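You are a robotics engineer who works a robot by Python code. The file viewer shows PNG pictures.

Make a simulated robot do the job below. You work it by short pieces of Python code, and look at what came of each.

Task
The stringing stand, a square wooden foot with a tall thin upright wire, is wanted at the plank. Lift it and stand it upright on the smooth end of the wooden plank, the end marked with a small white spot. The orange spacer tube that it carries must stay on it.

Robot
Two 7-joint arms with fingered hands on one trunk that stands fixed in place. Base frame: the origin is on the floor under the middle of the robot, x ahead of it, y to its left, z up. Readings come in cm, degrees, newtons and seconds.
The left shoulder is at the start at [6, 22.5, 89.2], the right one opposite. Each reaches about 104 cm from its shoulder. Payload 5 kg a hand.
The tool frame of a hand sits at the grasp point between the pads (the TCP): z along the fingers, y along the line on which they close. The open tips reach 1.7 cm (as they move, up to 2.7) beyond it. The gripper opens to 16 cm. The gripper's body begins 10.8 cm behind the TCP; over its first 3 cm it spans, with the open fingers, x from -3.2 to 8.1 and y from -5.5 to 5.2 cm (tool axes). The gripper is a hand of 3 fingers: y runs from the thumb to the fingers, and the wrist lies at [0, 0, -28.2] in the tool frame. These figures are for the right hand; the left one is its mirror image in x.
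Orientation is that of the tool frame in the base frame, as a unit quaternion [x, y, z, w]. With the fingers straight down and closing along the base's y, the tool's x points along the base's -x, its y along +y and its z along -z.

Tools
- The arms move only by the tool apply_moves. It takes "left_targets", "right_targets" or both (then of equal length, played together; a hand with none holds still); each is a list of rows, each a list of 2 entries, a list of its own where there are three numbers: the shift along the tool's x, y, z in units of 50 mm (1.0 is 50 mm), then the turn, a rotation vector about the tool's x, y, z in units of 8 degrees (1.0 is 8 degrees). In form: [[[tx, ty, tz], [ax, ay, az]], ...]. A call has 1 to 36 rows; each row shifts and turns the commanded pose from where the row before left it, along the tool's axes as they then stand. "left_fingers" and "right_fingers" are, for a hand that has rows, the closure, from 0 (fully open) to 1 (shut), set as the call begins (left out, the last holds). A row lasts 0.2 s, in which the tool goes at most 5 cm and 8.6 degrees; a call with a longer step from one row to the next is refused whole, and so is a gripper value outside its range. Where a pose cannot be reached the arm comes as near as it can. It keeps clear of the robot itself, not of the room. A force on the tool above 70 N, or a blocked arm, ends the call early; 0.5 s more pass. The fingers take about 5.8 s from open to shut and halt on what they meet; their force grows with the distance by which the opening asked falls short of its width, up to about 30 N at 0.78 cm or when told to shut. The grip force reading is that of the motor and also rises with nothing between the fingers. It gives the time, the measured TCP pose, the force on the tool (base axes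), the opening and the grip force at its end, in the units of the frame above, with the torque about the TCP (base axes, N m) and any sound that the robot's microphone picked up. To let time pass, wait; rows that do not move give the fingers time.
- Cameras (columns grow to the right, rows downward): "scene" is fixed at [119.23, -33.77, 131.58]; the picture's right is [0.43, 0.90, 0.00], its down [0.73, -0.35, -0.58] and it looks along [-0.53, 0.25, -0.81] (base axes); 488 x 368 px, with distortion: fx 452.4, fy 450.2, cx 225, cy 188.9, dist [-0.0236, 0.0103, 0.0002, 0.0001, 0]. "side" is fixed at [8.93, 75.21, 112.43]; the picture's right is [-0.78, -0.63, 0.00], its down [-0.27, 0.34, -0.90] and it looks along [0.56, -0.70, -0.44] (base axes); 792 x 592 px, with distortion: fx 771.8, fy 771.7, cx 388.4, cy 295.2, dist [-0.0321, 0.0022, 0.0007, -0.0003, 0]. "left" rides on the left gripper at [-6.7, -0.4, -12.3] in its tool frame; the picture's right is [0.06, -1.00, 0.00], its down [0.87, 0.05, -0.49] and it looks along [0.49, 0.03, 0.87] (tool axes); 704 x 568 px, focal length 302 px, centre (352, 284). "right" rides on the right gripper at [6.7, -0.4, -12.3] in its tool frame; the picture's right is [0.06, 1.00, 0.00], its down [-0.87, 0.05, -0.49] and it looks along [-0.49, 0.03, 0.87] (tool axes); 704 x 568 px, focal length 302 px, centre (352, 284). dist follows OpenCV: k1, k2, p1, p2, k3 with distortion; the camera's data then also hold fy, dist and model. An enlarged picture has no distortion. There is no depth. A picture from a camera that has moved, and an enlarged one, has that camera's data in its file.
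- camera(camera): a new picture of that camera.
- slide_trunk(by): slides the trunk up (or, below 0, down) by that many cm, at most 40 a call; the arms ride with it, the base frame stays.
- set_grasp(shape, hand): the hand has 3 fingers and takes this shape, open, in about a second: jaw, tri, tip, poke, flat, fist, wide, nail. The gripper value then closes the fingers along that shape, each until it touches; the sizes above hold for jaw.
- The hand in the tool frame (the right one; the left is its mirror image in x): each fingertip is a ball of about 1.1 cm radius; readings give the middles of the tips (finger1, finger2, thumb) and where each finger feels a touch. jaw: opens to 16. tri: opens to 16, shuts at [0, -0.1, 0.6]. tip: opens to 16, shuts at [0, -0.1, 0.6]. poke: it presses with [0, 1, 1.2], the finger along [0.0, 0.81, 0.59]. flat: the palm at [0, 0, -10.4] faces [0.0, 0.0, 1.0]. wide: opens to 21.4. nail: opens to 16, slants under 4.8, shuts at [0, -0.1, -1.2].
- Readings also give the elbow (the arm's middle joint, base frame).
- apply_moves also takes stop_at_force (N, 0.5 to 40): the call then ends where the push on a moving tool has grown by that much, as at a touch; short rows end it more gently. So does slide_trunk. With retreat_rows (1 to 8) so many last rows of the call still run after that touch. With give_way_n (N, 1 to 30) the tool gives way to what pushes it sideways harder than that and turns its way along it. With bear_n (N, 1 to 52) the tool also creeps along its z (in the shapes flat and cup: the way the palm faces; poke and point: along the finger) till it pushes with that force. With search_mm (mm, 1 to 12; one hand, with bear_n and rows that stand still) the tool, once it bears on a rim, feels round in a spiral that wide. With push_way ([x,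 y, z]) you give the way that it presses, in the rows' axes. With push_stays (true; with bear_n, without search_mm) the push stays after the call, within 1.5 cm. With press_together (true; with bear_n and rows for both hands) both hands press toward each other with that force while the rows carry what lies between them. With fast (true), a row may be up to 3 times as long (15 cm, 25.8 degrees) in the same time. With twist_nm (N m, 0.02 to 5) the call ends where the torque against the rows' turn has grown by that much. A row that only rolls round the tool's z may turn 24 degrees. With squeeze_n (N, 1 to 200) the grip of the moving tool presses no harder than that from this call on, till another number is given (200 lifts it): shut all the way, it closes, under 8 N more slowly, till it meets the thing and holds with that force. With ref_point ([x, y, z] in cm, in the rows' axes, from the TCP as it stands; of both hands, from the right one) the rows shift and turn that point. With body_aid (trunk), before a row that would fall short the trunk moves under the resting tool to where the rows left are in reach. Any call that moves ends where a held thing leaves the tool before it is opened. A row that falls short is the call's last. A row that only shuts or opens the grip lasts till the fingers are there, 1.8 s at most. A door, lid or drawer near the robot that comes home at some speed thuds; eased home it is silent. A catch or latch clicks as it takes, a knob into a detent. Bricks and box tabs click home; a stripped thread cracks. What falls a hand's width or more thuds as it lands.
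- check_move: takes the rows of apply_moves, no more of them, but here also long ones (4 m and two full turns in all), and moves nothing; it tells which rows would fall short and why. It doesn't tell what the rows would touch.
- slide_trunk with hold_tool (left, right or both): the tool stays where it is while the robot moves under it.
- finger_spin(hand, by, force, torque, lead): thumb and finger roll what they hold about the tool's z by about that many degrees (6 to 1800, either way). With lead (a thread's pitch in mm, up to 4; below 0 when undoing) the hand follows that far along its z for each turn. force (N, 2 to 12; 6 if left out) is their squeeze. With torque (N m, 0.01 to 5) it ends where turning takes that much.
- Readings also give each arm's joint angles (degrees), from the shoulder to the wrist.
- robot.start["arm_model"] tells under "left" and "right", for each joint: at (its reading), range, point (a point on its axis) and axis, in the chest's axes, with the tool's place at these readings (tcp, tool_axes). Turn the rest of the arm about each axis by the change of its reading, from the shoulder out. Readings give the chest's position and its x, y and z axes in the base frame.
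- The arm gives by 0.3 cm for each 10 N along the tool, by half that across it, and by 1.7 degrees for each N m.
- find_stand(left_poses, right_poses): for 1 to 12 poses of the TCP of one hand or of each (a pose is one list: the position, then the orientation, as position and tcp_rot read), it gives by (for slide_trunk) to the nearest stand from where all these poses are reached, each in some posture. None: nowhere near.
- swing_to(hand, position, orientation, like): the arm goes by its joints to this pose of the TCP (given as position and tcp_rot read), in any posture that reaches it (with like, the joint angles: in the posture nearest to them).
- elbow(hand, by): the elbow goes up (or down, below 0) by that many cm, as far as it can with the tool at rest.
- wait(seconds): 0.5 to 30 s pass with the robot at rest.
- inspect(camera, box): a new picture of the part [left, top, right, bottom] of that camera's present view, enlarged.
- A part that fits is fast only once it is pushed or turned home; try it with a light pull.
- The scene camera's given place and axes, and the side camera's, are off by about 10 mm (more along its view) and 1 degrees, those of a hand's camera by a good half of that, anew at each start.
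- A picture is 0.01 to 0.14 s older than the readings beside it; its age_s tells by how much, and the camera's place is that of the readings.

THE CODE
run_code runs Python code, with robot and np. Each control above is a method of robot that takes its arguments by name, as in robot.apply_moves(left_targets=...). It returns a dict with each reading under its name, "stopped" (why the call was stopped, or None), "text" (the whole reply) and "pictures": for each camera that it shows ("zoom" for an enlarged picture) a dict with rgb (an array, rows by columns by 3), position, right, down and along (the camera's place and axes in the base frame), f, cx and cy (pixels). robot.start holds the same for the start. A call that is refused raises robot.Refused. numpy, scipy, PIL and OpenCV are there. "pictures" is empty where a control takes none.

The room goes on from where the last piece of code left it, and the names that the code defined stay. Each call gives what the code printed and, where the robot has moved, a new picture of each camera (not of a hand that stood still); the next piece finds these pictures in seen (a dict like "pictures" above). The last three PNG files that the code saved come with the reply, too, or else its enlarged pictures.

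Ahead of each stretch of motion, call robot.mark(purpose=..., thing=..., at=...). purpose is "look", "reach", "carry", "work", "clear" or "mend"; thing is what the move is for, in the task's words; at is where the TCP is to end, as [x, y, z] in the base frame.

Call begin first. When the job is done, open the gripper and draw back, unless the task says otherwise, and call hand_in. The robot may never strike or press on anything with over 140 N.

Request:
begin()

```text
The code runs in /workdir/runs/start0.
t: 0.0
left_position: [72.28, 14.5, 77.7]
left_tcp_rot: [0.0, 1.0, -0.001, -0.001]
left_wrist_force: [-0.5, -0.2, 1.0]
left_torque: [0.02, -0.03, -0.01]
left_finger_gap: 16.01
left_grasp_force: 0.1
left_shape: jaw
left_fingertips: [[-1.51, 9.1, 0.58], [1.4, 9.09, 0.57], [-0.01, -9.24, 0.51]]
left_joint angles: [-19.3, 51.1, -16.5, 62.2, -31.8, 84.3, 76.7]
left_elbow: [38.15, 20.85, 113.45]
right_position: [62.94, -38.48, 77.06]
right_tcp_rot: [0.001, 1.0, 0.001, 0.0]
right_wrist_force: [0.2, -0.3, -0.2]
right_torque: [0.03, -0.01, 0.01]
right_finger_gap: 15.97
right_grasp_force: 0.2
right_shape: jaw
right_fingertips: [[1.53, 9.04, 0.71], [-1.48, 9.02, 0.77], [-0.05, -9.21, 0.53]]
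right_joint angles: [4.5, 31.3, -7.3, 84.5, -38.4, 72.8, -112.6]
right_elbow: [29.77, -35.79, 118.88]
trunk travel left (down, up): [-28.0, 31.0]
chest position: [0.03, 0.01, 89.24]
chest axes: [[1.0, 0.0, -0.0001], [0.0, 1.0, 0.0001], [0.0001, -0.0001, 1.0]]
at 0 s; pictures: scene, right, left, side
```

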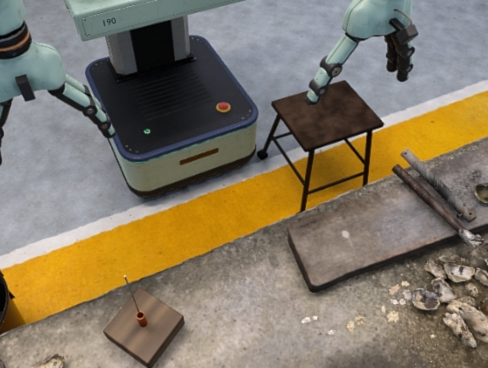

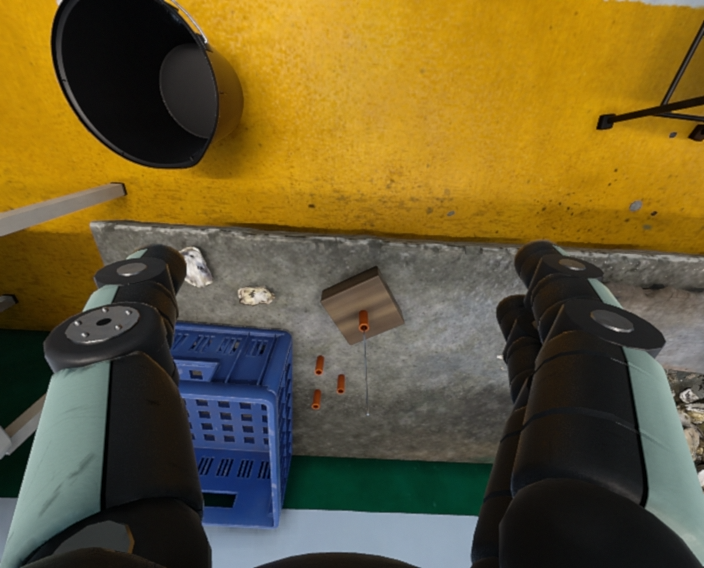

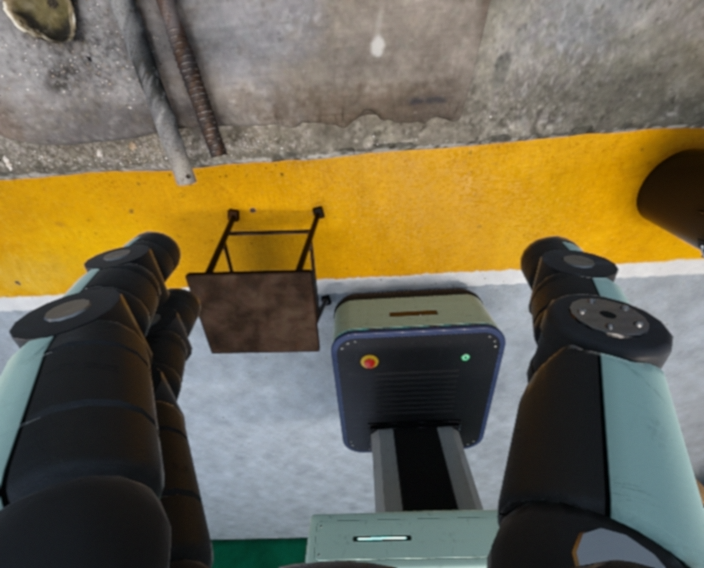

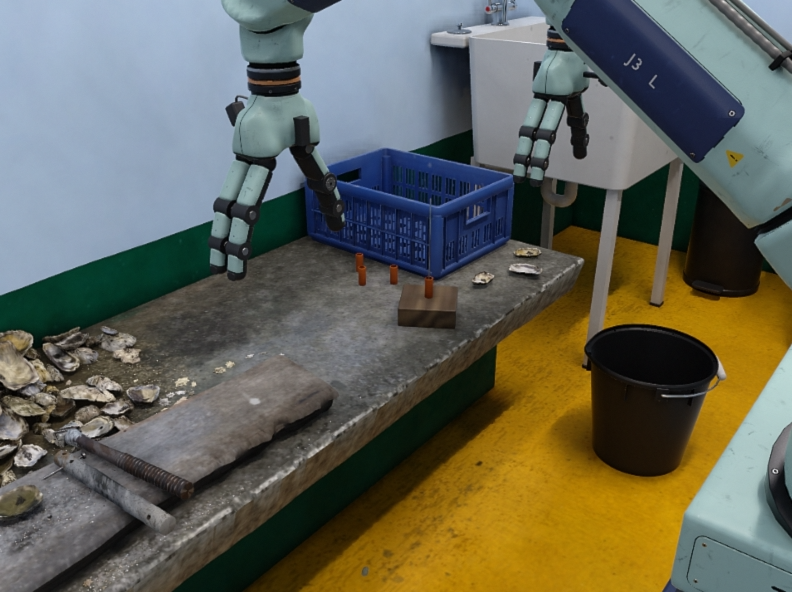

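```python
print(robot.start.keys())
for k,p in robot.start['pictures'].items():
    print(k,{a:(b if a!='rgb' else b.shape) for a,b in p.items()})
print(robot.start['arm_model'])
z1=robot.inspect(camera='scene',box=[90,260,200,368])
z2=robot.inspect(camera='side',box=[370,190,490,340])
z3=robot.inspect(camera='right',box=[290,250,440,430])
for z in (z1,z2,z3):
    print(z['text']); print({a:(b if a!='rgb' else b.shape) for a,b in z['pictures']['zoom'].items()})
```

```text
dict_keys(['stopped', 'text', 't', 'left_position', 'left_tcp_rot', 'left_wrist_force', 'left_torque', 'left_finger_gap', 'left_grasp_force', 'left_shape', 'left_fingertips', 'left_joint angles', 'left_elbow', 'right_position', 'right_tcp_rot', 'right_wrist_force', 'right_torque', 'right_finger_gap', 'right_grasp_force', 'right_shape', 'right_fingertips', 'right_joint angles', 'right_elbow', 'trunk travel left (down, up)', 'chest position', 'chest axes', 'pictures', 'arm_model'])
scene {'position': array([119.23, -33.77, 131.58]), 'right': array([0.427 , 0.9043, 0.    ]), 'down': array([ 0.7334, -0.3463, -0.585 ]), 'along': array([-0.529 ,  0.2498, -0.811 ]), 'f': 452.4, 'cx': 225.0, 'cy': 188.9, 'fy': 450.2, 'dist': array([-0.0236,  0.0103,  0.0002,  0.0001,  0.    ]), 'model': 'radial', 'age_s': 0.036, 'rgb': (368, 488, 3)}
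right {'position': array([ 56.19, -38.84,  89.48]), 'right': array([-6.110e-02,  9.982e-01, -3.000e-04]), 'down': array([0.8691, 0.0533, 0.4917]), 'along': array([ 0.4909,  0.0298, -0.8708]), 'f': 302.5, 'cx': 352.0, 'cy': 284.0, 'age_s': 0.02, 'rgb': (568, 704, 3)}
left {'position': array([78.9 , 14.09, 89.81]), 'right': array([-6.32e-02, -9.98e-01, -1.00e-04]), 'down': array([-0.8685,  0.055 ,  0.4926]), 'along': array([-0.4917,  0.0313, -0.8702]), 'f': 302.5, 'cx': 352.0, 'cy': 284.0, 'age_s': 0.044, 'rgb': (568, 704, 3)}
side {'position': array([  8.93,  75.21, 112.43]), 'right': array([-0.7783, -0.6279,  0.    ]), 'down': array([-0.2741,  0.3397, -0.8997]), 'along': array([ 0.5649, -0.7003, -0.4365]), 'f': 771.8, 'cx': 388.4, 'cy': 295.2, 'fy': 771.7, 'dist': array([-0.0321,  0.0022,  0.0007, -0.0003,  0.    ]), 'model': 'radial', 'age_s': 0.019, 'rgb': (592, 792, 3)}
{'left': {'at': [-19.31, 51.1, -16.51, 62.18, -31.82, 84.32, 76.68], 'range': [[-129.0, 129.0], [-84.0, 118.0], [-147.0, 147.0], [2.0, 147.0], [-164.0, 164.0], [-164.0, 164.0], [-172.0, 172.0]], 'point': [[5.99, 16.63, -16.04], [5.99, 22.49, 0.01], [14.84, 22.17, 8.18], [38.06, 20.69, 24.43], [49.88, 18.89, 24.42], [72.19, 14.54, 16.63], [72.19, 14.54, 9.63]], 'axis': [[-0.0001, 0.343, 0.9394], [0.3307, 0.8865, -0.3236], [-0.7343, 0.0264, -0.6783], [0.1487, 0.9812, -0.1228], [-0.9285, 0.1813, 0.3241], [-0.1996, 0.8427, 0.5], [-0.0002, 0.0001, 1.0]], 'slides': [False, False, False, False, False, False, False], 'tcp': [72.2, 14.53, -11.54], 'tool_axes': [[-1.0, 0.0001, -0.0002], [0.0001, 1.0, -0.0001], [0.0002, -0.0001, -1.0]]}, 'right': {'at': [4.52, 31.28, -7.28, 84.5, -38.36, 72.79, -112.62], 'range': [[-129.0, 129.0], [-84.0, 118.0], [-147.0, 147.0], [2.0, 147.0], [-164.0, 164.0], [-164.0, 164.0], [-172.0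, 172.0]], 'point': [[5.99, -16.62, -16.03], [5.99, -22.48, 0.01], [12.23, -26.47, 9.52], [30.03, -35.81, 29.56], [41.68, -37.5, 27.48], [62.85, -38.38, 16.14], [62.85, -38.38, 9.14]], 'axis': [[0.0001, 0.3428, -0.9394], [0.0787, 0.9365, 0.3418], [0.5176, -0.3314, 0.7889], [0.1861, 0.9435, 0.2743], [0.8809, -0.0366, -0.4719], [0.3331, 0.7993, -0.5002], [0.0002, 0.0, -1.0]], 'slides': [False, False, False, False, False, False, False], 'tcp': [62.85, -38.38, -12.03], 'tool_axes': [[-1.0, 0.0, -0.0002], [0.0, 1.0, 0.0], [0.0002, 0.0, -1.0]]}}
3.40 times; it has an f, cx and cy of its own
{'position': array([119.23, -33.77, 131.58]), 'right': array([0.427 , 0.9043, 0.    ]), 'down': array([ 0.7334, -0.3463, -0.585 ]), 'along': array([-0.529 ,  0.2498, -0.811 ]), 'f': 1539.2, 'cx': 517.4, 'cy': -243.3, 'age_s': 0.036, 'rgb': (372, 488, 3)}
3.91 times; it has an f, cx and cy of its own
{'position': array([  8.93,  75.21, 112.43]), 'right': array([-0.7783, -0.6279,  0.    ]), 'down': array([-0.2741,  0.3397, -0.8997]), 'along': array([ 0.5649, -0.7003, -0.4365]), 'f': 3018.1, 'cx': 232.9, 'cy': 412.1, 'age_s': 0.019, 'rgb': (588, 792, 3)}
3.16 times; it has an f, cx and cy of its own
{'position': array([ 56.19, -38.84,  89.48]), 'right': array([-6.110e-02,  9.982e-01, -3.000e-04]), 'down': array([0.8691, 0.0533, 0.4917]), 'along': array([ 0.4909,  0.0298, -0.8708]), 'f': 954.5, 'cx': 311.0, 'cy': 107.3, 'age_s': 0.02, 'rgb': (568, 704, 3)}
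at 0 s; pictures: 002_zoom.png, 003_zoom.png, 004_zoom.png
```

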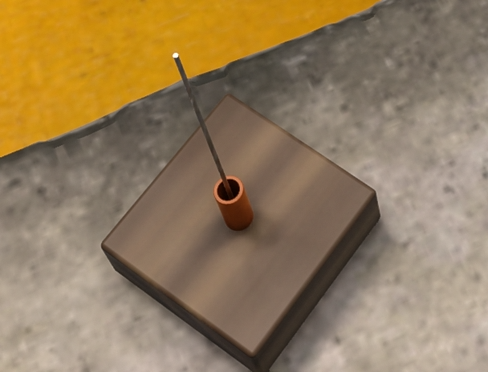

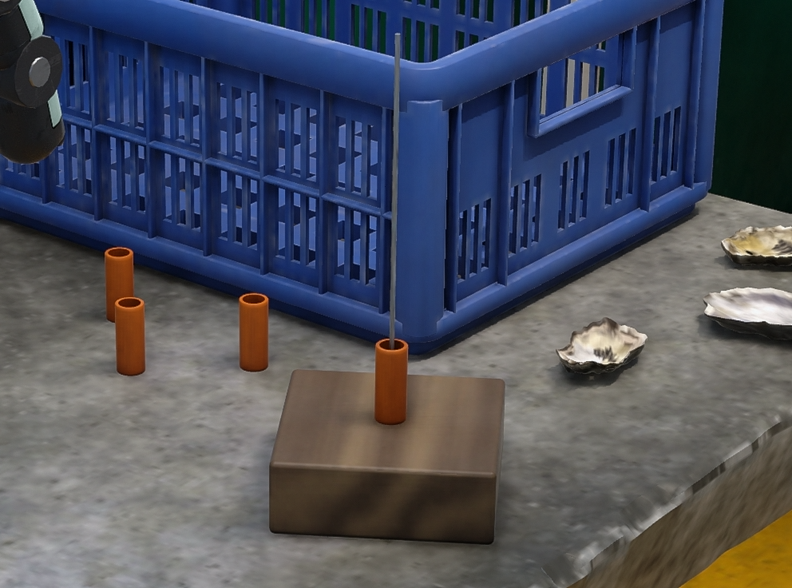

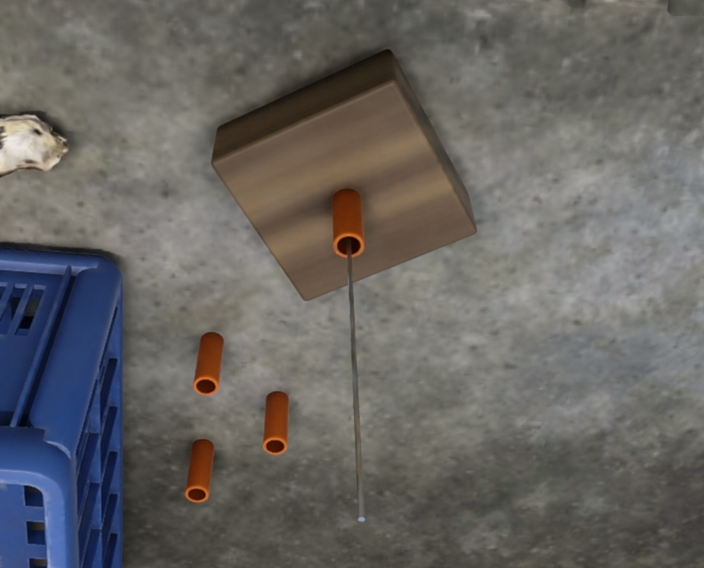

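```python
import cv2
from scipy.spatial.transform import Rotation as R
def ray(p,u,v):
    f=p['f']; fy=p.get('fy',f)
    if 'dist' in p:
        K=np.array([[f,0,p['cx']],[0,fy,p['cy']],[0,0,1.]])
        x,y=cv2.undistortPoints(np.array([[[u,v]]],float),K,np.array(p['dist'],float))[0,0]
    else: x,y=(u-p['cx'])/f,(v-p['cy'])/fy
    d=np.array(p['along'])+x*np.array(p['right'])+y*np.array(p['down'])
    return np.array(p['position'],float),d/np.linalg.norm(d)
def tri(obs):
    A=np.zeros((3,3));b=np.zeros(3);rs=[ray(*o) for o in obs]
    for o,d in rs:
        M=np.eye(3)-np.outer(d,d);A+=M;b+=M@o
    X=np.linalg.solve(A,b)
    return X,[round(float(np.linalg.norm(np.cross(X-o,d))),2) for o,d in rs]
def onz(p,u,v,z):
    o,d=ray(p,u,v);return o+d*(z-o[2])/d[2]
def proj(p,X):
    d=np.array(X,float)-p['position'];x=d@p['right']/(d@p['along']);y=d@p['down']/(d@p['along'])
    if 'dist' in p:
        k1,k2,p1,p2,k3=p['dist'];r2=x*x+y*y;s=1+k1*r2+k2*r2*r2
        x,y=x*s+2*p1*x*y+p2*(r2+2*x*x),y*s+p1*(r2+2*y*y)+2*p2*x*y
    return np.array([p['cx']+p['f']*x,p['cy']+p.get('fy',p['f'])*y])
S,D_,Rr=[z['pictures']['zoom'] for z in (z1,z2,z3)]
pts={'A':((229,95),(498,475),(395,80)),'B':((376,192),(271,464),(477,232)),'C':((256,357),(293,370),(305,300)),'D':((102,246),(505,380),(212,162)),'wire':((176,56),(398,34),(361,519)),'tube':((230,189),(391,344),(349,244))}
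np.set_printoptions(precision=2,suppress=True)
P={}
for k,(a,b,c) in pts.items():
    P[k],e=tri([(S,*a),(D_,*b),(Rr,*c)]);print(k,P[k],e, tri([(S,*a),(D_,*b)])[0],tri([(S,*a),(Rr,*c)])[0],tri([(D_,*b),(Rr,*c)])[0])
print('Abot',tri([(D_,494,543),(Rr,389,49)]),'Bbot',tri([(D_,269,532),(S,380,218)]))
for a,b in ('AB','BC','CD','DA'): 
    d=P[b]-P[a];print(a,b,np.linalg.norm(d),np.degrees(np.arctan2(d[1],d[0])))
z4=robot.inspect(camera='scene',box=[275,160,455,300])
z5=robot.inspect(camera='side',box=[130,340,350,510])
z6=robot.inspect(camera='left',box=[230,0,530,200])
```

```text
A [ 79.05 -33.1   46.64] [0.39, 0.78, 0.5] [ 79.34 -33.05  46.96] [ 78.62 -33.29  46.41] [ 79.27 -32.99  46.42]
B [ 88.28 -27.44  46.56] [0.56, 0.87, 0.42] [ 88.46 -27.35  46.87] [ 87.8  -27.71  46.55] [ 88.76 -27.34  46.17]
C [ 93.93 -36.66  46.51] [0.58, 1.0, 0.53] [ 94.1  -36.43  46.94] [ 93.38 -36.94  46.44] [ 94.68 -36.76  45.92]
D [ 84.66 -42.3   46.64] [0.54, 0.98, 0.57] [ 84.95 -42.14  47.05] [ 84.13 -42.56  46.46] [ 85.13 -42.32  46.18]
wire [ 86.41 -34.79  66.88] [0.78, 1.06, 0.55] [ 86.52 -34.48  67.27] [ 85.64 -35.14  66.99] [ 87.55 -35.01  66.14]
tube [ 86.44 -34.82  50.81] [0.6, 1.03, 0.56] [ 86.67 -34.61  51.24] [ 85.85 -35.11  50.75] [ 87.09 -34.87  50.25]
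Abot (array([ 79.33, -33.02,  42.7 ]), [0.62, 0.62]) Bbot (array([ 88.6 , -27.44,  43.07]), [0.7, 0.7])
A B 10.825382682169213 31.508859313135535
B C 10.8101522960596 -58.4473400154343
C D 10.857999177900435 -148.67275873373623
D A 10.775654217805467 121.38203382640307
at 0 s; pictures: 005_zoom.png, 006_zoom.png, 007_zoom.png
```

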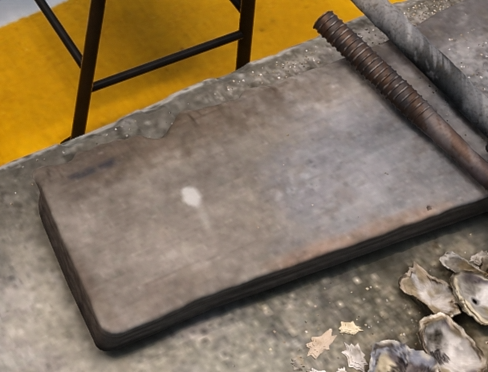

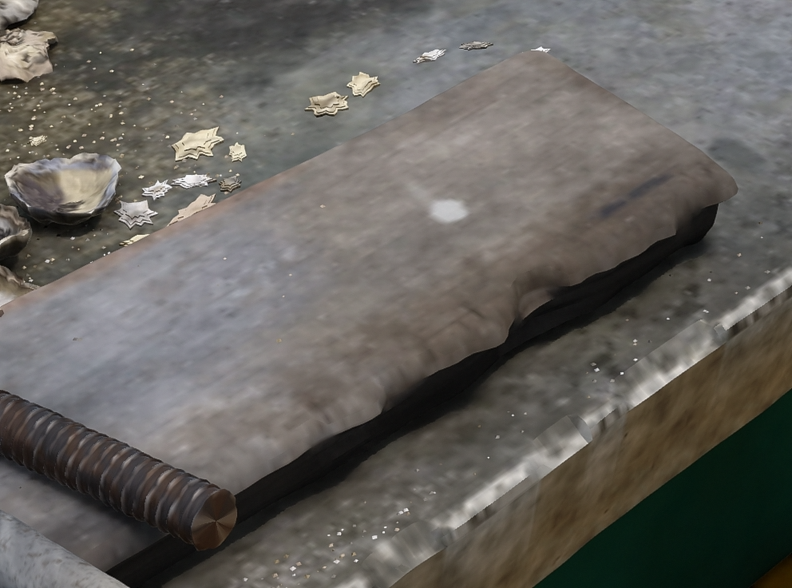

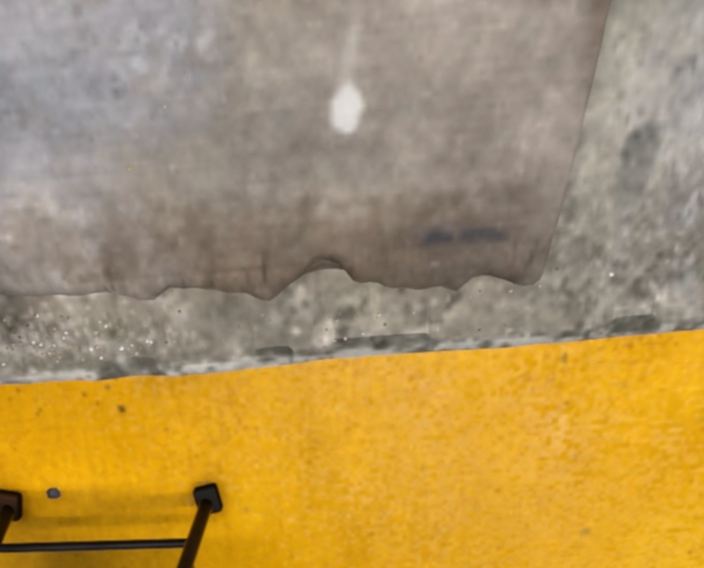

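```python
S2,D2,L2=[z['pictures']['zoom'] for z in (z4,z5,z6)]
print('spot',tri([(S2,191,196),(D2,448,210),(L2,346,108)]),tri([(S2,191,196),(D2,448,210)]),tri([(S2,191,196),(L2,346,108)]),tri([(D2,448,210),(L2,346,108)]))
print('near corner',tri([(S2,38,178),(D2,738,190),(L2,538,281)]))
print('far corner',tri([(S2,108,333),(D2,537,52)]))
for uv in [(38,178),(108,333),(488,198),(340,62),(191,196),(170,122)]: print(uv,onz(S2,*uv,46.3))
print('tubes',tri([(D_,254,298),(Rr,207,385)]),tri([(D_,130,302),(Rr,275,446)]),tri([(D_,119,252),(Rr,197,493)]))
st=robot.start['pictures']
for uv in [(90,222),(300,232),(500,245),(700,255),(300,455),(490,462),(255,295),(195,265),(290,335)]: print(uv,onz(st['right'],*uv,42.7))
print('crate top', tri([(st['side'],437,208),(st['right'],275,392)]))
```

```text
spot (array([85.84, 11.04, 46.74]), [0.26, 0.75, 0.61]) (array([86.21, 11.08, 46.77]), [0.45, 0.45]) (array([85.52, 10.9 , 46.16]), [0.21, 0.21]) (array([85.63, 11.32, 47.2 ]), [0.63, 0.63])
near corner (array([78.12,  0.79, 45.8 ]), [0.45, 0.6, 0.91])
far corner (array([93.49, -1.35, 46.52]), [0.46, 0.46])
(38, 178) [78.85  0.43 46.3 ]
(108, 333) [93.11 -1.61 46.3 ]
(488, 198) [96.33 32.97 46.3 ]
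(340, 62) [79.9  30.79 46.3 ]
(191, 196) [85.73 10.97 46.3 ]
(170, 122) [78.83 13.49 46.3 ]
tubes (array([101.95, -42.57,  45.97]), [0.63, 0.63]) (array([107.1 , -38.08,  45.93]), [0.51, 0.51]) (array([112.35, -43.24,  45.74]), [0.55, 0.55])
(90, 222) [ 73.8  -79.57  42.7 ]
(300, 232) [ 73.43 -46.23  42.7 ]
(500, 245) [ 73.66 -13.24  42.7 ]
(700, 255) [73.37 20.92 42.7 ]
(300, 455) [134.53 -47.65  42.7 ]
(490, 462) [134.57   2.71  42.7 ]
(255, 295) [ 85.93 -54.66  42.7 ]
(195, 265) [ 80.48 -64.35  42.7 ]
(290, 335) [ 94.78 -48.69  42.7 ]
crate top (array([ 94.54, -48.07,  58.53]), [1.31, 1.31])
at 0 s; pictures: none, as the robot has not moved
```

```python
from scipy.spatial.transform import Slerp
def ori(yaw,tilt):
    # fingers lean forward (towards yaw) by tilt from straight down
    return R.from_euler('z',yaw,degrees=True)*R.from_euler('y',-tilt,degrees=True)*R.from_quat([0,1,0,0])
print(ori(31.4,35).as_matrix())
def rows_from(p0,r0,poses):
    out=[];p=np.array(p0,float);r=r0
    for q,s in poses:
        t=r.inv().apply(np.array(q)-p)/5.0
        a=np.degrees((r.inv()*s).as_rotvec())/8.0
        out.append([[float(x) for x in t],[float(x) for x in a]]);p=np.array(q,float);r=s
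    return out
def pose(p,r): return [float(x) for x in list(p)+list(r.as_quat())]
pr=np.array(robot.start['right_position']);rr=R.from_quat(robot.start['right_tcp_rot'])
pl=np.array(robot.start['left_position']);rl=R.from_quat(robot.start['left_tcp_rot'])
g=ori(31.4,35);zc=g.apply([0,0,1])
G=np.array([86.4,-34.8,45.0])-1.4*zc
for yaw in (31.4,15,5,-4):
    h=ori(yaw,35);H=np.array([86.2,11,48.8])-1.4*h.apply([0,0,1])
    ps=[(G-12*zc,g),(G,g),(G+[0,0,10],g),(H+[0,0,6],h),(H,h)]
    print(yaw,robot.find_stand(right_poses=[pose(*x) for x in ps])['text'])
    print(robot.check_move(right_targets=rows_from(pr,rr,ps))['text'])
z7=robot.inspect(camera='side',box=[180,60,380,290])
z8=robot.inspect(camera='side',box=[490,30,620,200])
z9=robot.inspect(camera='scene',box=[290,0,440,115])
```

```text
[[-0.7  -0.52  0.49]
 [-0.43  0.85  0.3 ]
 [-0.57  0.   -0.82]]
31.4 by: -20.0
right hand would fall short: row 4, 5 (row 4: the arm would meet the other arm; short by 3.5 cm and 0.0 degrees; the last pose is in reach with the trunk moved by 5.0 cm; with body_aid the robot looks for a place from which the rows are in reach)
right fingertips at the last pose, as now bent (base frame): [[79.9, 17.9, 48.5], [82.0, 19.2, 50.3], [90.4, 3.0, 49.6]]
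15 by: None
right hand would fall short: row 4, 5 (row 4: the arm would meet the other arm; short by 6.6 cm and 3.0 degrees; the last pose is in reach with the trunk moved by 5.0 cm; with body_aid the robot looks for a place from which the rows are in reach)
right fingertips at the last pose, as now bent (base frame): [[82.1, 19.3, 48.5], [84.5, 20.0, 50.3], [87.9, 2.1, 49.6]]
5 by: None
right hand would fall short: row 4, 5 (row 4: the arm would meet the other arm; short by 8.6 cm and 5.0 degrees; another posture of the arm reaches the last pose; with body_aid the robot looks for a place from which the rows are in reach)
right fingertips at the last pose, as now bent (base frame): [[83.6, 19.9, 48.5], [86.1, 20.1, 50.3], [86.3, 1.9, 49.6]]
-4 by: None
right hand would fall short: row 4, 5 (row 4: the arm would meet the other arm; short by 10.2 cm and 8.0 degrees; another posture of the arm reaches the last pose; with body_aid the robot looks for a place from which the rows are in reach)
right fingertips at the last pose, as now bent (base frame): [[85.0, 20.2, 48.5], [87.5, 20.0, 50.3], [84.9, 1.9, 49.6]]
at 0 s; pictures: scene, side, 016_zoom.png, 017_zoom.png, 018_zoom.png
```

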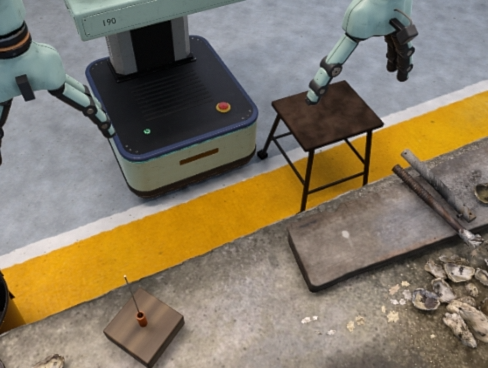

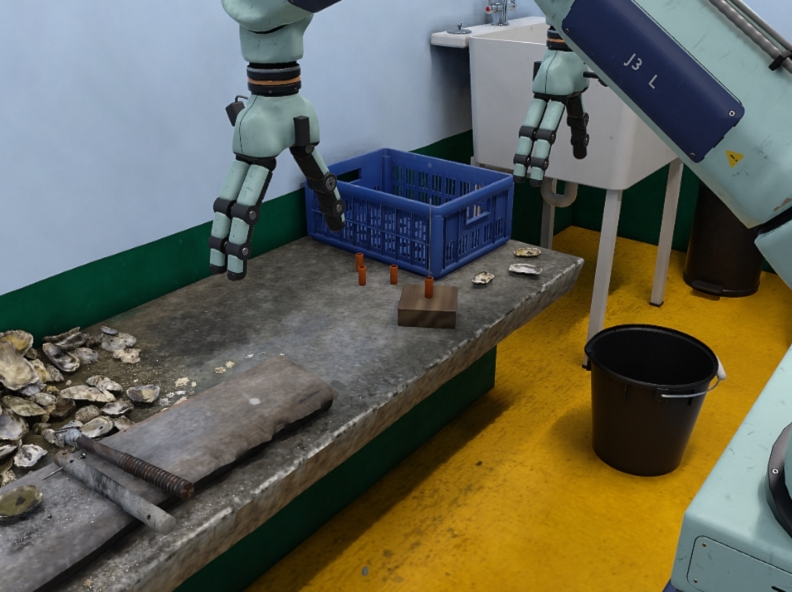

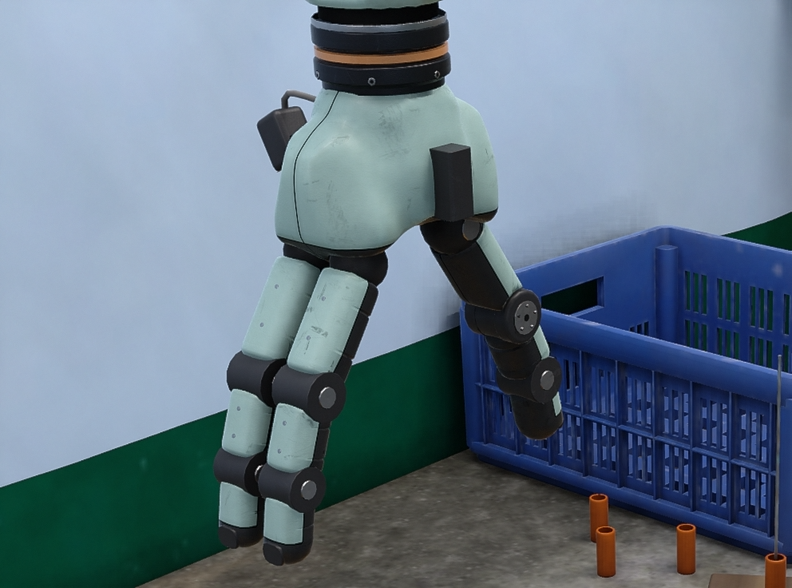

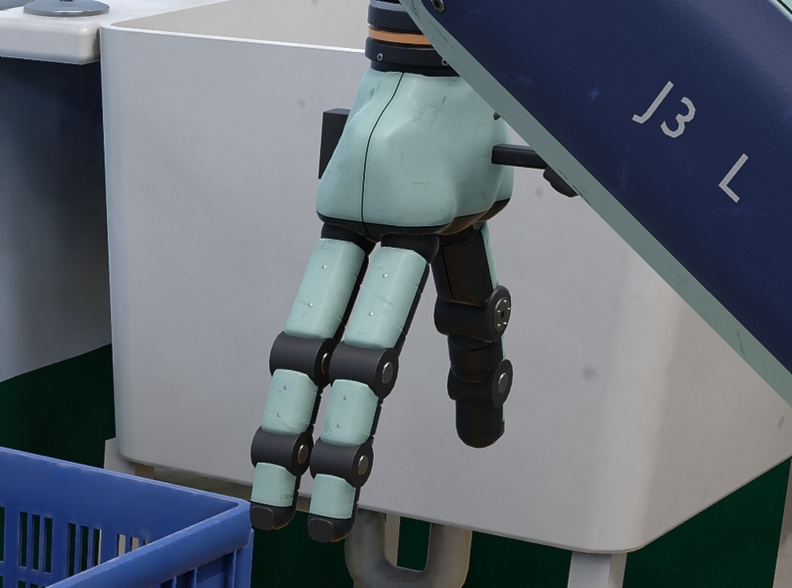

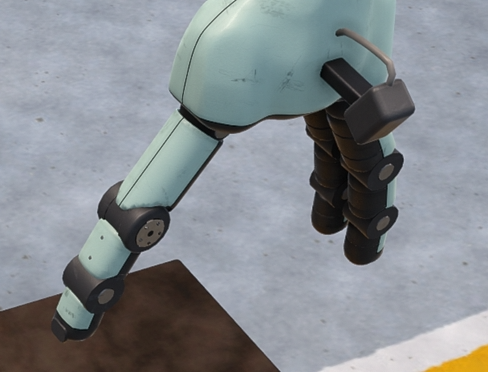

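```python
for Lp in ([64,36,79],[60,42,79]):
  for yaw in (31.4,15,5,-4):
    h=ori(yaw,35);H=np.array([86.2,11,48.8])-1.4*h.apply([0,0,1])
    ps=[(G-12*zc,g),(G,g),(G+[0,0,10],g),(H+[0,0,6],h),(H,h),(H-12*h.apply([0,0,1]),h)]
    ls=[(Lp,rl)]*len(ps)
    c=robot.check_move(right_targets=rows_from(pr,rr,ps),left_targets=rows_from(pl,rl,ls))
    print(Lp,yaw,c['text'])
print(c.keys())
```

```text
[64, 36, 79] 31.4 every row is in reach
left fingertips at the last pose, as now bent (base frame): [[65.4, 45.1, 78.4], [62.4, 45.1, 78.4], [63.9, 26.8, 78.5]]
right fingertips at the last pose, as now bent (base frame): [[74.1, 14.3, 58.4], [76.2, 15.6, 60.1], [84.5, -0.6, 59.4]]
[64, 36, 79] 15 every row is in reach
left fingertips at the last pose, as now bent (base frame): [[65.4, 45.1, 78.4], [62.4, 45.1, 78.4], [63.9, 26.8, 78.5]]
right fingertips at the last pose, as now bent (base frame): [[75.5, 17.6, 58.4], [77.8, 18.2, 60.1], [81.3, 0.3, 59.4]]
[64, 36, 79] 5 every row is in reach
left fingertips at the last pose, as now bent (base frame): [[65.4, 45.1, 78.4], [62.4, 45.1, 78.4], [63.9, 26.8, 78.5]]
right fingertips at the last pose, as now bent (base frame): [[76.7, 19.3, 58.4], [79.2, 19.5, 60.1], [79.5, 1.3, 59.4]]
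[64, 36, 79] -4 every row is in reach
left fingertips at the last pose, as now bent (base frame): [[65.4, 45.1, 78.4], [62.4, 45.1, 78.4], [63.9, 26.8, 78.5]]
right fingertips at the last pose, as now bent (base frame): [[78.1, 20.7, 58.4], [80.6, 20.5, 60.1], [78.0, 2.4, 59.4]]
[60, 42, 79] 31.4 every row is in reach
left fingertips at the last pose, as now bent (base frame): [[61.4, 51.1, 78.4], [58.4, 51.1, 78.4], [59.9, 32.8, 78.5]]
right fingertips at the last pose, as now bent (base frame): [[74.1, 14.3, 58.4], [76.2, 15.6, 60.1], [84.5, -0.6, 59.4]]
[60, 42, 79] 15 every row is in reach
left fingertips at the last pose, as now bent (base frame): [[61.4, 51.1, 78.4], [58.4, 51.1, 78.4], [59.9, 32.8, 78.5]]
right fingertips at the last pose, as now bent (base frame): [[75.5, 17.6, 58.4], [77.8, 18.2, 60.1], [81.3, 0.3, 59.4]]
[60, 42, 79] 5 every row is in reach
left fingertips at the last pose, as now bent (base frame): [[61.4, 51.1, 78.4], [58.4, 51.1, 78.4], [59.9, 32.8, 78.5]]
right fingertips at the last pose, as now bent (base frame): [[76.7, 19.3, 58.4], [79.2, 19.5, 60.1], [79.5, 1.3, 59.4]]
[60, 42, 79] -4 every row is in reach
left fingertips at the last pose, as now bent (base frame): [[61.4, 51.1, 78.4], [58.4, 51.1, 78.4], [59.9, 32.8, 78.5]]
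right fingertips at the last pose, as now bent (base frame): [[78.1, 20.7, 58.4], [80.6, 20.5, 60.1], [78.0, 2.4, 59.4]]
dict_keys(['stopped', 'text', 'every row is in reach', 'left fingertips at the last pose, as now bent (base frame)', 'right fingertips at the last pose, as now bent (base frame)', 'pictures'])
at 0 s; pictures: scene, side
```

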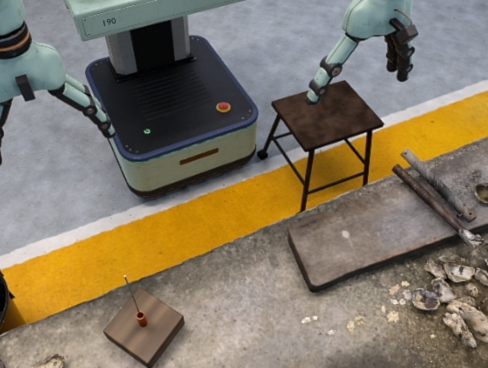

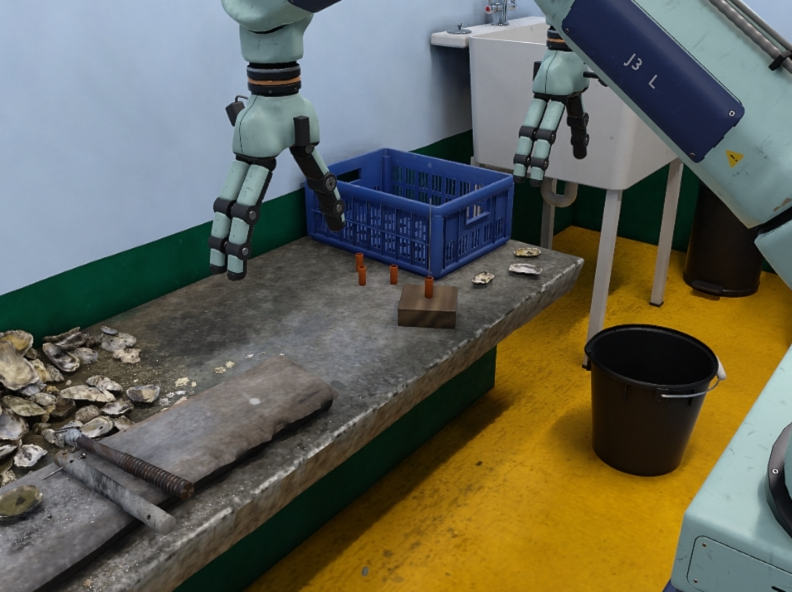

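```python
def ease(n):
    t=np.arange(1,n+1)/n; return 0.35*t+0.65*(3*t*t-2*t**3)
def line(p0,r0,p1,r1,n):
    sl=Slerp([0,1],R.concatenate([r0,r1]))
    return [(np.array(p0)+(np.array(p1)-np.array(p0))*s,sl(min(s,1.0))) for s in ease(n)]
PRE=G-11*zc
n=12
Rw=rows_from(pr,rr,line(pr,rr,PRE,g,n));Lw=rows_from(pl,rl,line(pl,rl,[64,36,79],rl,n))
print(max(np.linalg.norm(r[0]) for r in Rw),max(np.linalg.norm(r[1]) for r in Rw))
c=robot.check_move(right_targets=Rw,left_targets=Lw);print(c['text'])
assert 'every row is in reach' in c['text']
robot.mark(purpose='reach',thing='stringing stand',at=[float(x) for x in PRE])
m1=robot.apply_moves(right_targets=Rw,left_targets=Lw,right_fingers=0.14)
print(PRE,m1['text'])
```

```text
0.6133784400089971 0.6407323191302225
every row is in reach
left fingertips at the last pose, as now bent (base frame): [[65.4, 45.2, 78.4], [62.4, 45.2, 78.4], [63.9, 26.9, 78.5]]
right fingertips at the last pose, as now bent (base frame): [[74.8, -31.2, 53.8], [76.9, -29.9, 55.6], [85.3, -46.1, 54.9]]
[ 80.33 -38.51  55.16] t: 2.9
left_position: [63.89, 35.91, 78.95]
left_tcp_rot: [0.0, 1.0, -0.001, -0.001]
left_wrist_force: [-0.2, -0.7, -0.7]
left_torque: [0.0, -0.03, 0.0]
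left_finger_gap: 16.01
left_grasp_force: 0.1
left_shape: jaw
left_fingertips: [[-1.51, 9.1, 0.58], [1.4, 9.09, 0.57], [-0.01, -9.24, 0.51]]
left_joint angles: [-6.8, 32.8, -20.3, 82.3, -30.8, 74.5, 63.3]
left_elbow: [30.98, 31.94, 119.43]
right_position: [80.09, -38.5, 55.36]
right_tcp_rot: [-0.261, 0.918, 0.08, 0.287]
right_wrist_force: [-0.2, 0.0, -0.2]
right_torque: [-0.02, -0.01, -0.01]
right_finger_gap: 13.7
right_grasp_force: 0.0
right_shape: jaw
right_fingertips: [[1.51, 7.9, 0.77], [-1.47, 7.92, 0.68], [-0.02, -8.09, 0.5]]
right_joint angles: [36.7, 60.6, 24.2, 71.3, -25.3, 28.7, -148.7]
right_elbow: [36.36, -47.66, 97.84]
left joints allow a turn about the tool's z of: [250.0, -210.0]
right joints allow a turn about the tool's z of: [360.0, -40.0]
trunk travel left (down, up): [-28.0, 31.0]
chest position: [0.03, 0.01, 89.25]
chest axes: [[1.0, 0.0, -0.0002], [0.0, 1.0, 0.0001], [0.0002, -0.0001, 1.0]]
at 3 s; pictures: scene, right, left, side
```

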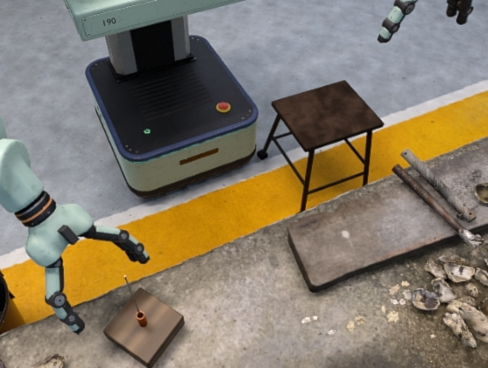

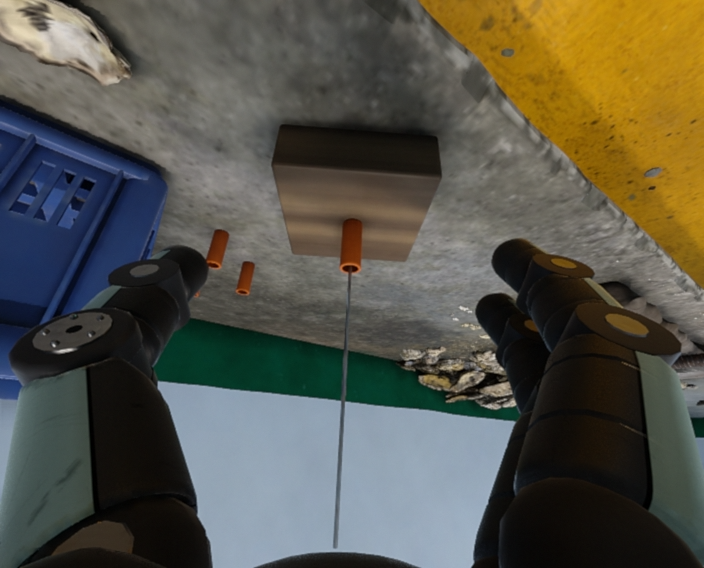

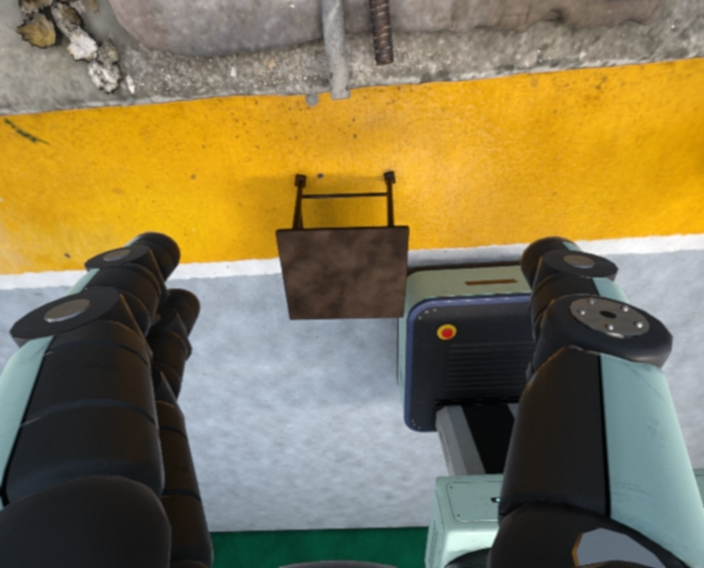

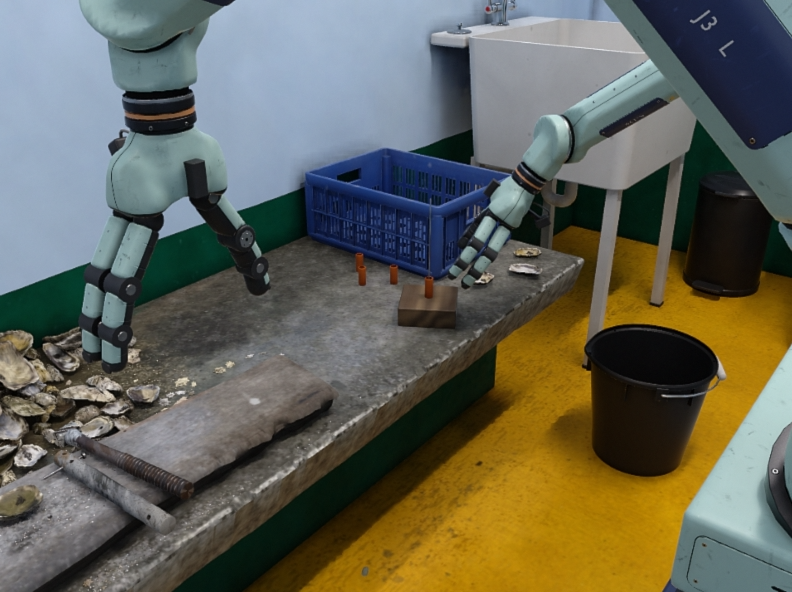

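```python
seen1=dict(seen)
y1=robot.inspect(camera='right',box=[250,110,460,280])
y2=robot.inspect(camera='side',box=[385,225,525,335])
y3=robot.inspect(camera='scene',box=[40,230,200,368])
```

```text
at 3 s; pictures: 032_zoom.png, 033_zoom.png, 034_zoom.png
```

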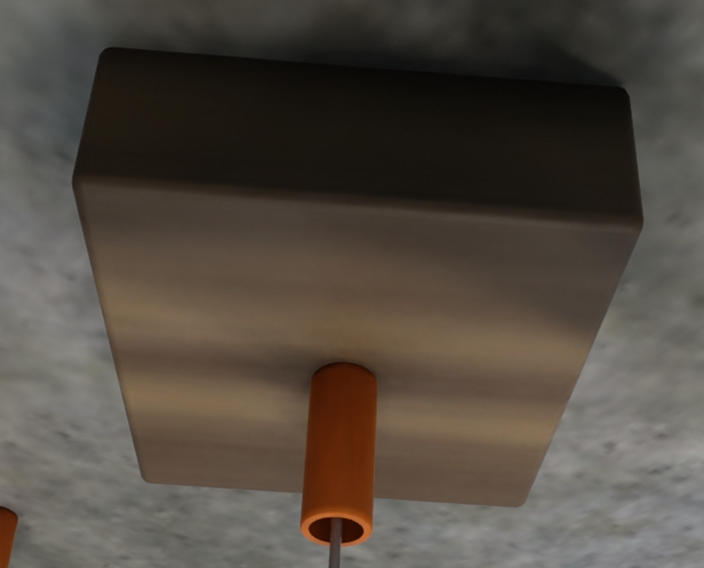

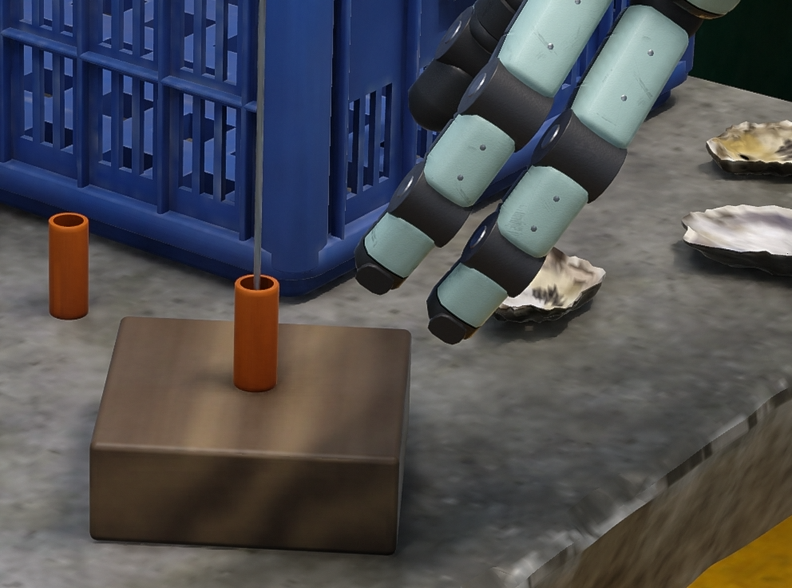

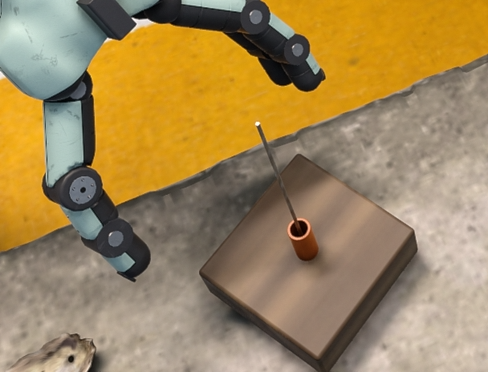

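```python
y4=robot.inspect(camera='right',box=[140,215,270,320])
y5=robot.inspect(camera='right',box=[450,225,590,340])
def tipsW(m,h='right'):
    return np.array(m[h+'_position'])+R.from_quat(m[h+'_tcp_rot']).apply(np.array(m[h+'_fingertips']))
T=tipsW(m1);print(T)
for nm,y in (('side',y2),('scene',y3),('r4',y4),('r5',y5)):
    p=y['pictures']['zoom'];print(nm,[proj(p,t) for t in T],[1.1*p['f']/((t-p['position'])@p['along']) for t in T])
```

```text
[[ 75.26 -32.2   53.84]
 [ 77.29 -30.92  55.61]
 [ 84.6  -45.23  54.98]]
side [array([511.29, 316.55]), array([441.84, 265.15]), array([492.87, 105.2 ])] [np.float64(32.75256439200788), np.float64(32.877198281555316), np.float64(29.761100805445984)]
scene [array([283.88,  66.13]), array([306.51,  70.82]), array([134.51, 252.95])] [np.float64(15.29164625874948), np.float64(15.687523059526843), np.float64(17.08872057430932)]
r4 [array([2044.3 ,  178.27]), array([1948.46,  470.08]), array([214.76, 247.06])] [np.float64(125.6964016566112), np.float64(114.61741727890886), np.float64(125.02556750122041)]
r5 [array([341.29, 113.33]), array([253.78, 379.76]), array([-1329.16,   176.13])] [np.float64(114.7659458049027), np.float64(104.65038080934839), np.float64(114.15344683669848)]
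at 3 s; pictures: 035_zoom.png, 036_zoom.png
```

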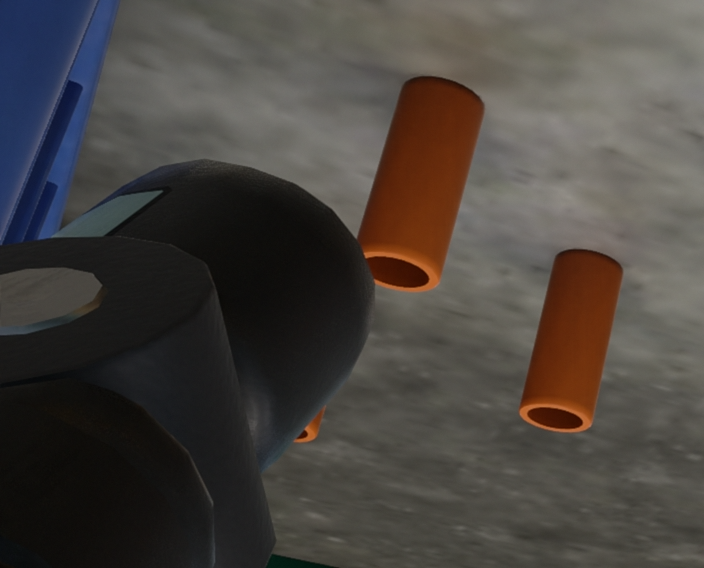

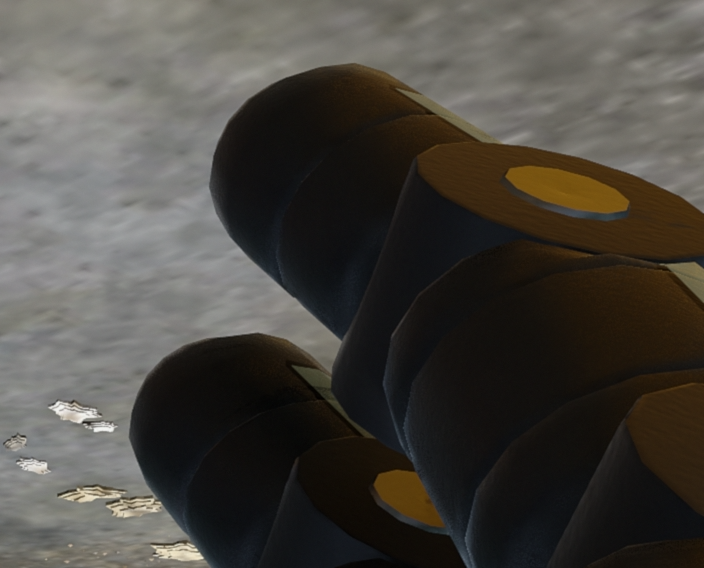

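```python
from scipy.optimize import least_squares
Y1,Y2,Y3,Y4,Y5=[y['pictures']['zoom'] for y in (y1,y2,y3,y4,y5)]
def adj(p,e):
    B=np.array([p['right'],p['down'],p['along']]).T
    B2=B@R.from_rotvec(np.radians(e[3:])).as_matrix()
    q=dict(p);q['position']=np.array(p['position'])+B@e[:3];q['right'],q['down'],q['along']=B2.T
    return q
def model(s):
    cx,cy,zt,yaw,w,h,hw,ht=s
    u=np.array([np.cos(np.radians(yaw)),np.sin(np.radians(yaw)),0]);v=np.array([-u[1],u[0],0]);c=np.array([cx,cy,zt]);Z=np.array([0,0,1.])
    d={'A':c-u*w/2+v*w/2,'B':c+u*w/2+v*w/2,'C':c+u*w/2-v*w/2,'D':c-u*w/2-v*w/2,'wire':c+Z*hw,'tube':c+Z*ht}
    for k in 'ABCD': d[k+'b']=d[k]-Z*h
    return d
obs=[]
for k,(a,b,c) in pts.items():
    obs+= [('scene',S,k,a,2),('side',D_,k,b,2),('right',Rr,k,c,2)]
obs+=[('side',D_,'Ab',(495,544),2),('side',D_,'Bb',(268,533),2),('right',Rr,'Ab',(389,48),2),('right',Rr,'Db',(217,127),2),('scene',S,'Bb',(381,218),3)]
for k,uv in {'D':(71,179),'A':(645,223),'B':(525,507),'C':(142,482),'Db':(101,45),'Ab':(628,87),'tube':(336,528)}.items(): obs.append(('right',Y1,k,uv,3))
obs.append(('right',seen1['right'],'wire',(335.5,547),1.5))
for k,uv in {'f1':(457,311),'f2':(385,260),'th':(438,100)}.items(): obs.append(('side',Y2,k,uv,4))
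for k,uv in {'f1':(283,70),'f2':(306,75),'th':(133,258)}.items(): obs.append(('scene',Y3,k,uv,3))
obs+=[('right',Y4,'th',(232,286),12),('right',Y5,'f1',(341,181),12),('right',Y5,'f2',(247,438),12)]
obs+=[('scene',S2,'spot',(191,196),2),('side',D2,'spot',(448,210),2),('left',L2,'spot',(346,108),2),
      ('scene',S2,'nc',(38,178),6),('side',D2,'nc',(738,190),8),('left',L2,'nc',(538,281),6),
      ('side',D_,'t1',(254,298),2),('right',Rr,'t1',(207,385),2),('side',D_,'t2',(130,302),2),('right',Rr,'t2',(275,446),2),('side',D_,'t3',(119,252),2),('right',Rr,'t3',(197,493),2),
      ('right',Y4,'t1',(396,270),5),('right',Y4,'t2',(555,417),5)]
free={'spot':[85.8,11,46.7],'nc':[78,0.8,46],'t1':[102,-42.6,46],'t2':[107,-38,46],'t3':[112,-43,46]}
cams=['scene','side','right','left']
known={'f1':T[0],'f2':T[1],'th':T[2]}
def unpack(x):
    E={c:x[6*i:6*i+6] for i,c in enumerate(cams)};s=x[24:32];d=model(s);d.update(known)
    for i,k in enumerate(free): d[k]=x[32+3*i:35+3*i]
    return E,s,d
def res(x):
    E,s,d=unpack(x);r=[]
    for c,p,k,uv,sg in obs: r+=list((proj(adj(p,E[c]),d[k])-uv)/sg)
    for c in cams:
        sg=np.array([.7,.7,1.2,.7,.7,.7])*(1 if c in('scene','side') else .55);r+=list(E[c]/sg)
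    return np.array(r)
x0=np.r_[np.zeros(24),[86.4,-34.8,46.6,31.4,10.8,4,20.3,4.2],np.concatenate(list(free.values()))]
sol=least_squares(res,x0);E,s,d=unpack(sol.x)
sd=np.sqrt(np.diag(np.linalg.inv(sol.jac.T@sol.jac)))
print(E);print('stand',s,sd[24:32]);print({k:d[k] for k in free},sd[32:35]);print(np.sqrt(np.mean(sol.fun**2)),np.abs(sol.fun).max())
```

```text
{'scene': array([ 0.02,  1.17,  0.38,  1.06, -0.19, -0.11]), 'side': array([0.6 , 0.37, 0.07, 0.14, 0.49, 0.6 ]), 'right': array([-0.04, -0.6 , -0.24, -0.41,  0.08, -0.42]), 'left': array([ 0.14, -0.04,  0.08,  0.02,  0.08,  0.04])}
stand [ 85.46 -35.05  46.9   31.58  10.79   3.72  20.01   4.09] [0.06 0.06 0.07 0.22 0.05 0.06 0.09 0.07]
{'spot': array([85.19, 10.62, 47.15]), 'nc': array([77.37,  0.42, 46.01]), 't1': array([ 99.76, -42.42,  47.15]), 't2': array([104.74, -37.97,  47.18]), 't3': array([109.68, -42.93,  47.17])} [0.22 0.23 0.22]
0.5313584176737388 1.6771608632537982
at 3 s; pictures: none, as the robot has not moved
```

```python
g=ori(31.6,35);zc=g.apply([0,0,1])
G=np.array([s[0],s[1],45.5])-0.6*zc
p0=np.array(m1['right_position']);r0=R.from_quat(m1['right_tcp_rot'])
Rw=rows_from(p0,r0,line(p0,r0,G,g,8))
robot.mark(purpose='reach',thing='stringing stand',at=[float(x) for x in G])
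m2=robot.apply_moves(right_targets=Rw,stop_at_force=6)
print(G,m2['stopped'],m2['text']);print(tipsW(m2))
a=robot.inspect(camera='side',box=[380,190,520,340]);b=robot.inspect(camera='scene',box=[60,250,200,368])
```

```text
[ 85.17 -35.23  45.99] None t: 7.8
left_position: [64.03, 35.98, 78.91]
left_tcp_rot: [0.0, 1.0, -0.001, -0.001]
left_wrist_force: [-0.4, -1.1, -0.3]
left_torque: [0.0, 0.03, 0.01]
left_finger_gap: 16.01
left_grasp_force: 0.0
left_shape: jaw
left_fingertips: [[-1.51, 9.1, 0.58], [1.4, 9.09, 0.57], [-0.01, -9.24, 0.51]]
left_joint angles: [-6.8, 32.9, -20.3, 82.1, -30.8, 74.7, 63.2]
left_elbow: [30.77, 32.08, 119.77]
right_position: [85.47, -35.35, 46.06]
right_tcp_rot: [-0.258, 0.918, 0.084, 0.289]
right_wrist_force: [0.5, -0.9, -0.2]
right_torque: [0.01, -0.02, 0.04]
right_finger_gap: 13.7
right_grasp_force: 0.1
right_shape: jaw
right_fingertips: [[1.51, 7.9, 0.77], [-1.47, 7.92, 0.68], [-0.02, -8.09, 0.5]]
right_joint angles: [31.9, 78.2, 24.7, 49.6, -27.3, 33.1, -152.7]
right_elbow: [40.59, -42.75, 86.82]
right joints allow a turn about the tool's z of: [360.0, -30.0]
trunk travel left (down, up): [-28.0, 31.0]
chest position: [0.04, 0.01, 89.24]
chest axes: [[1.0, 0.0, -0.0002], [0.0, 1.0, 0.0001], [0.0002, -0.0001, 1.0]]
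[[ 80.66 -29.02  44.6 ]
 [ 82.69 -27.76  46.39]
 [ 89.95 -42.09  45.62]]
at 8 s; pictures: scene, right, side, 038_zoom.png, 039_zoom.png
```

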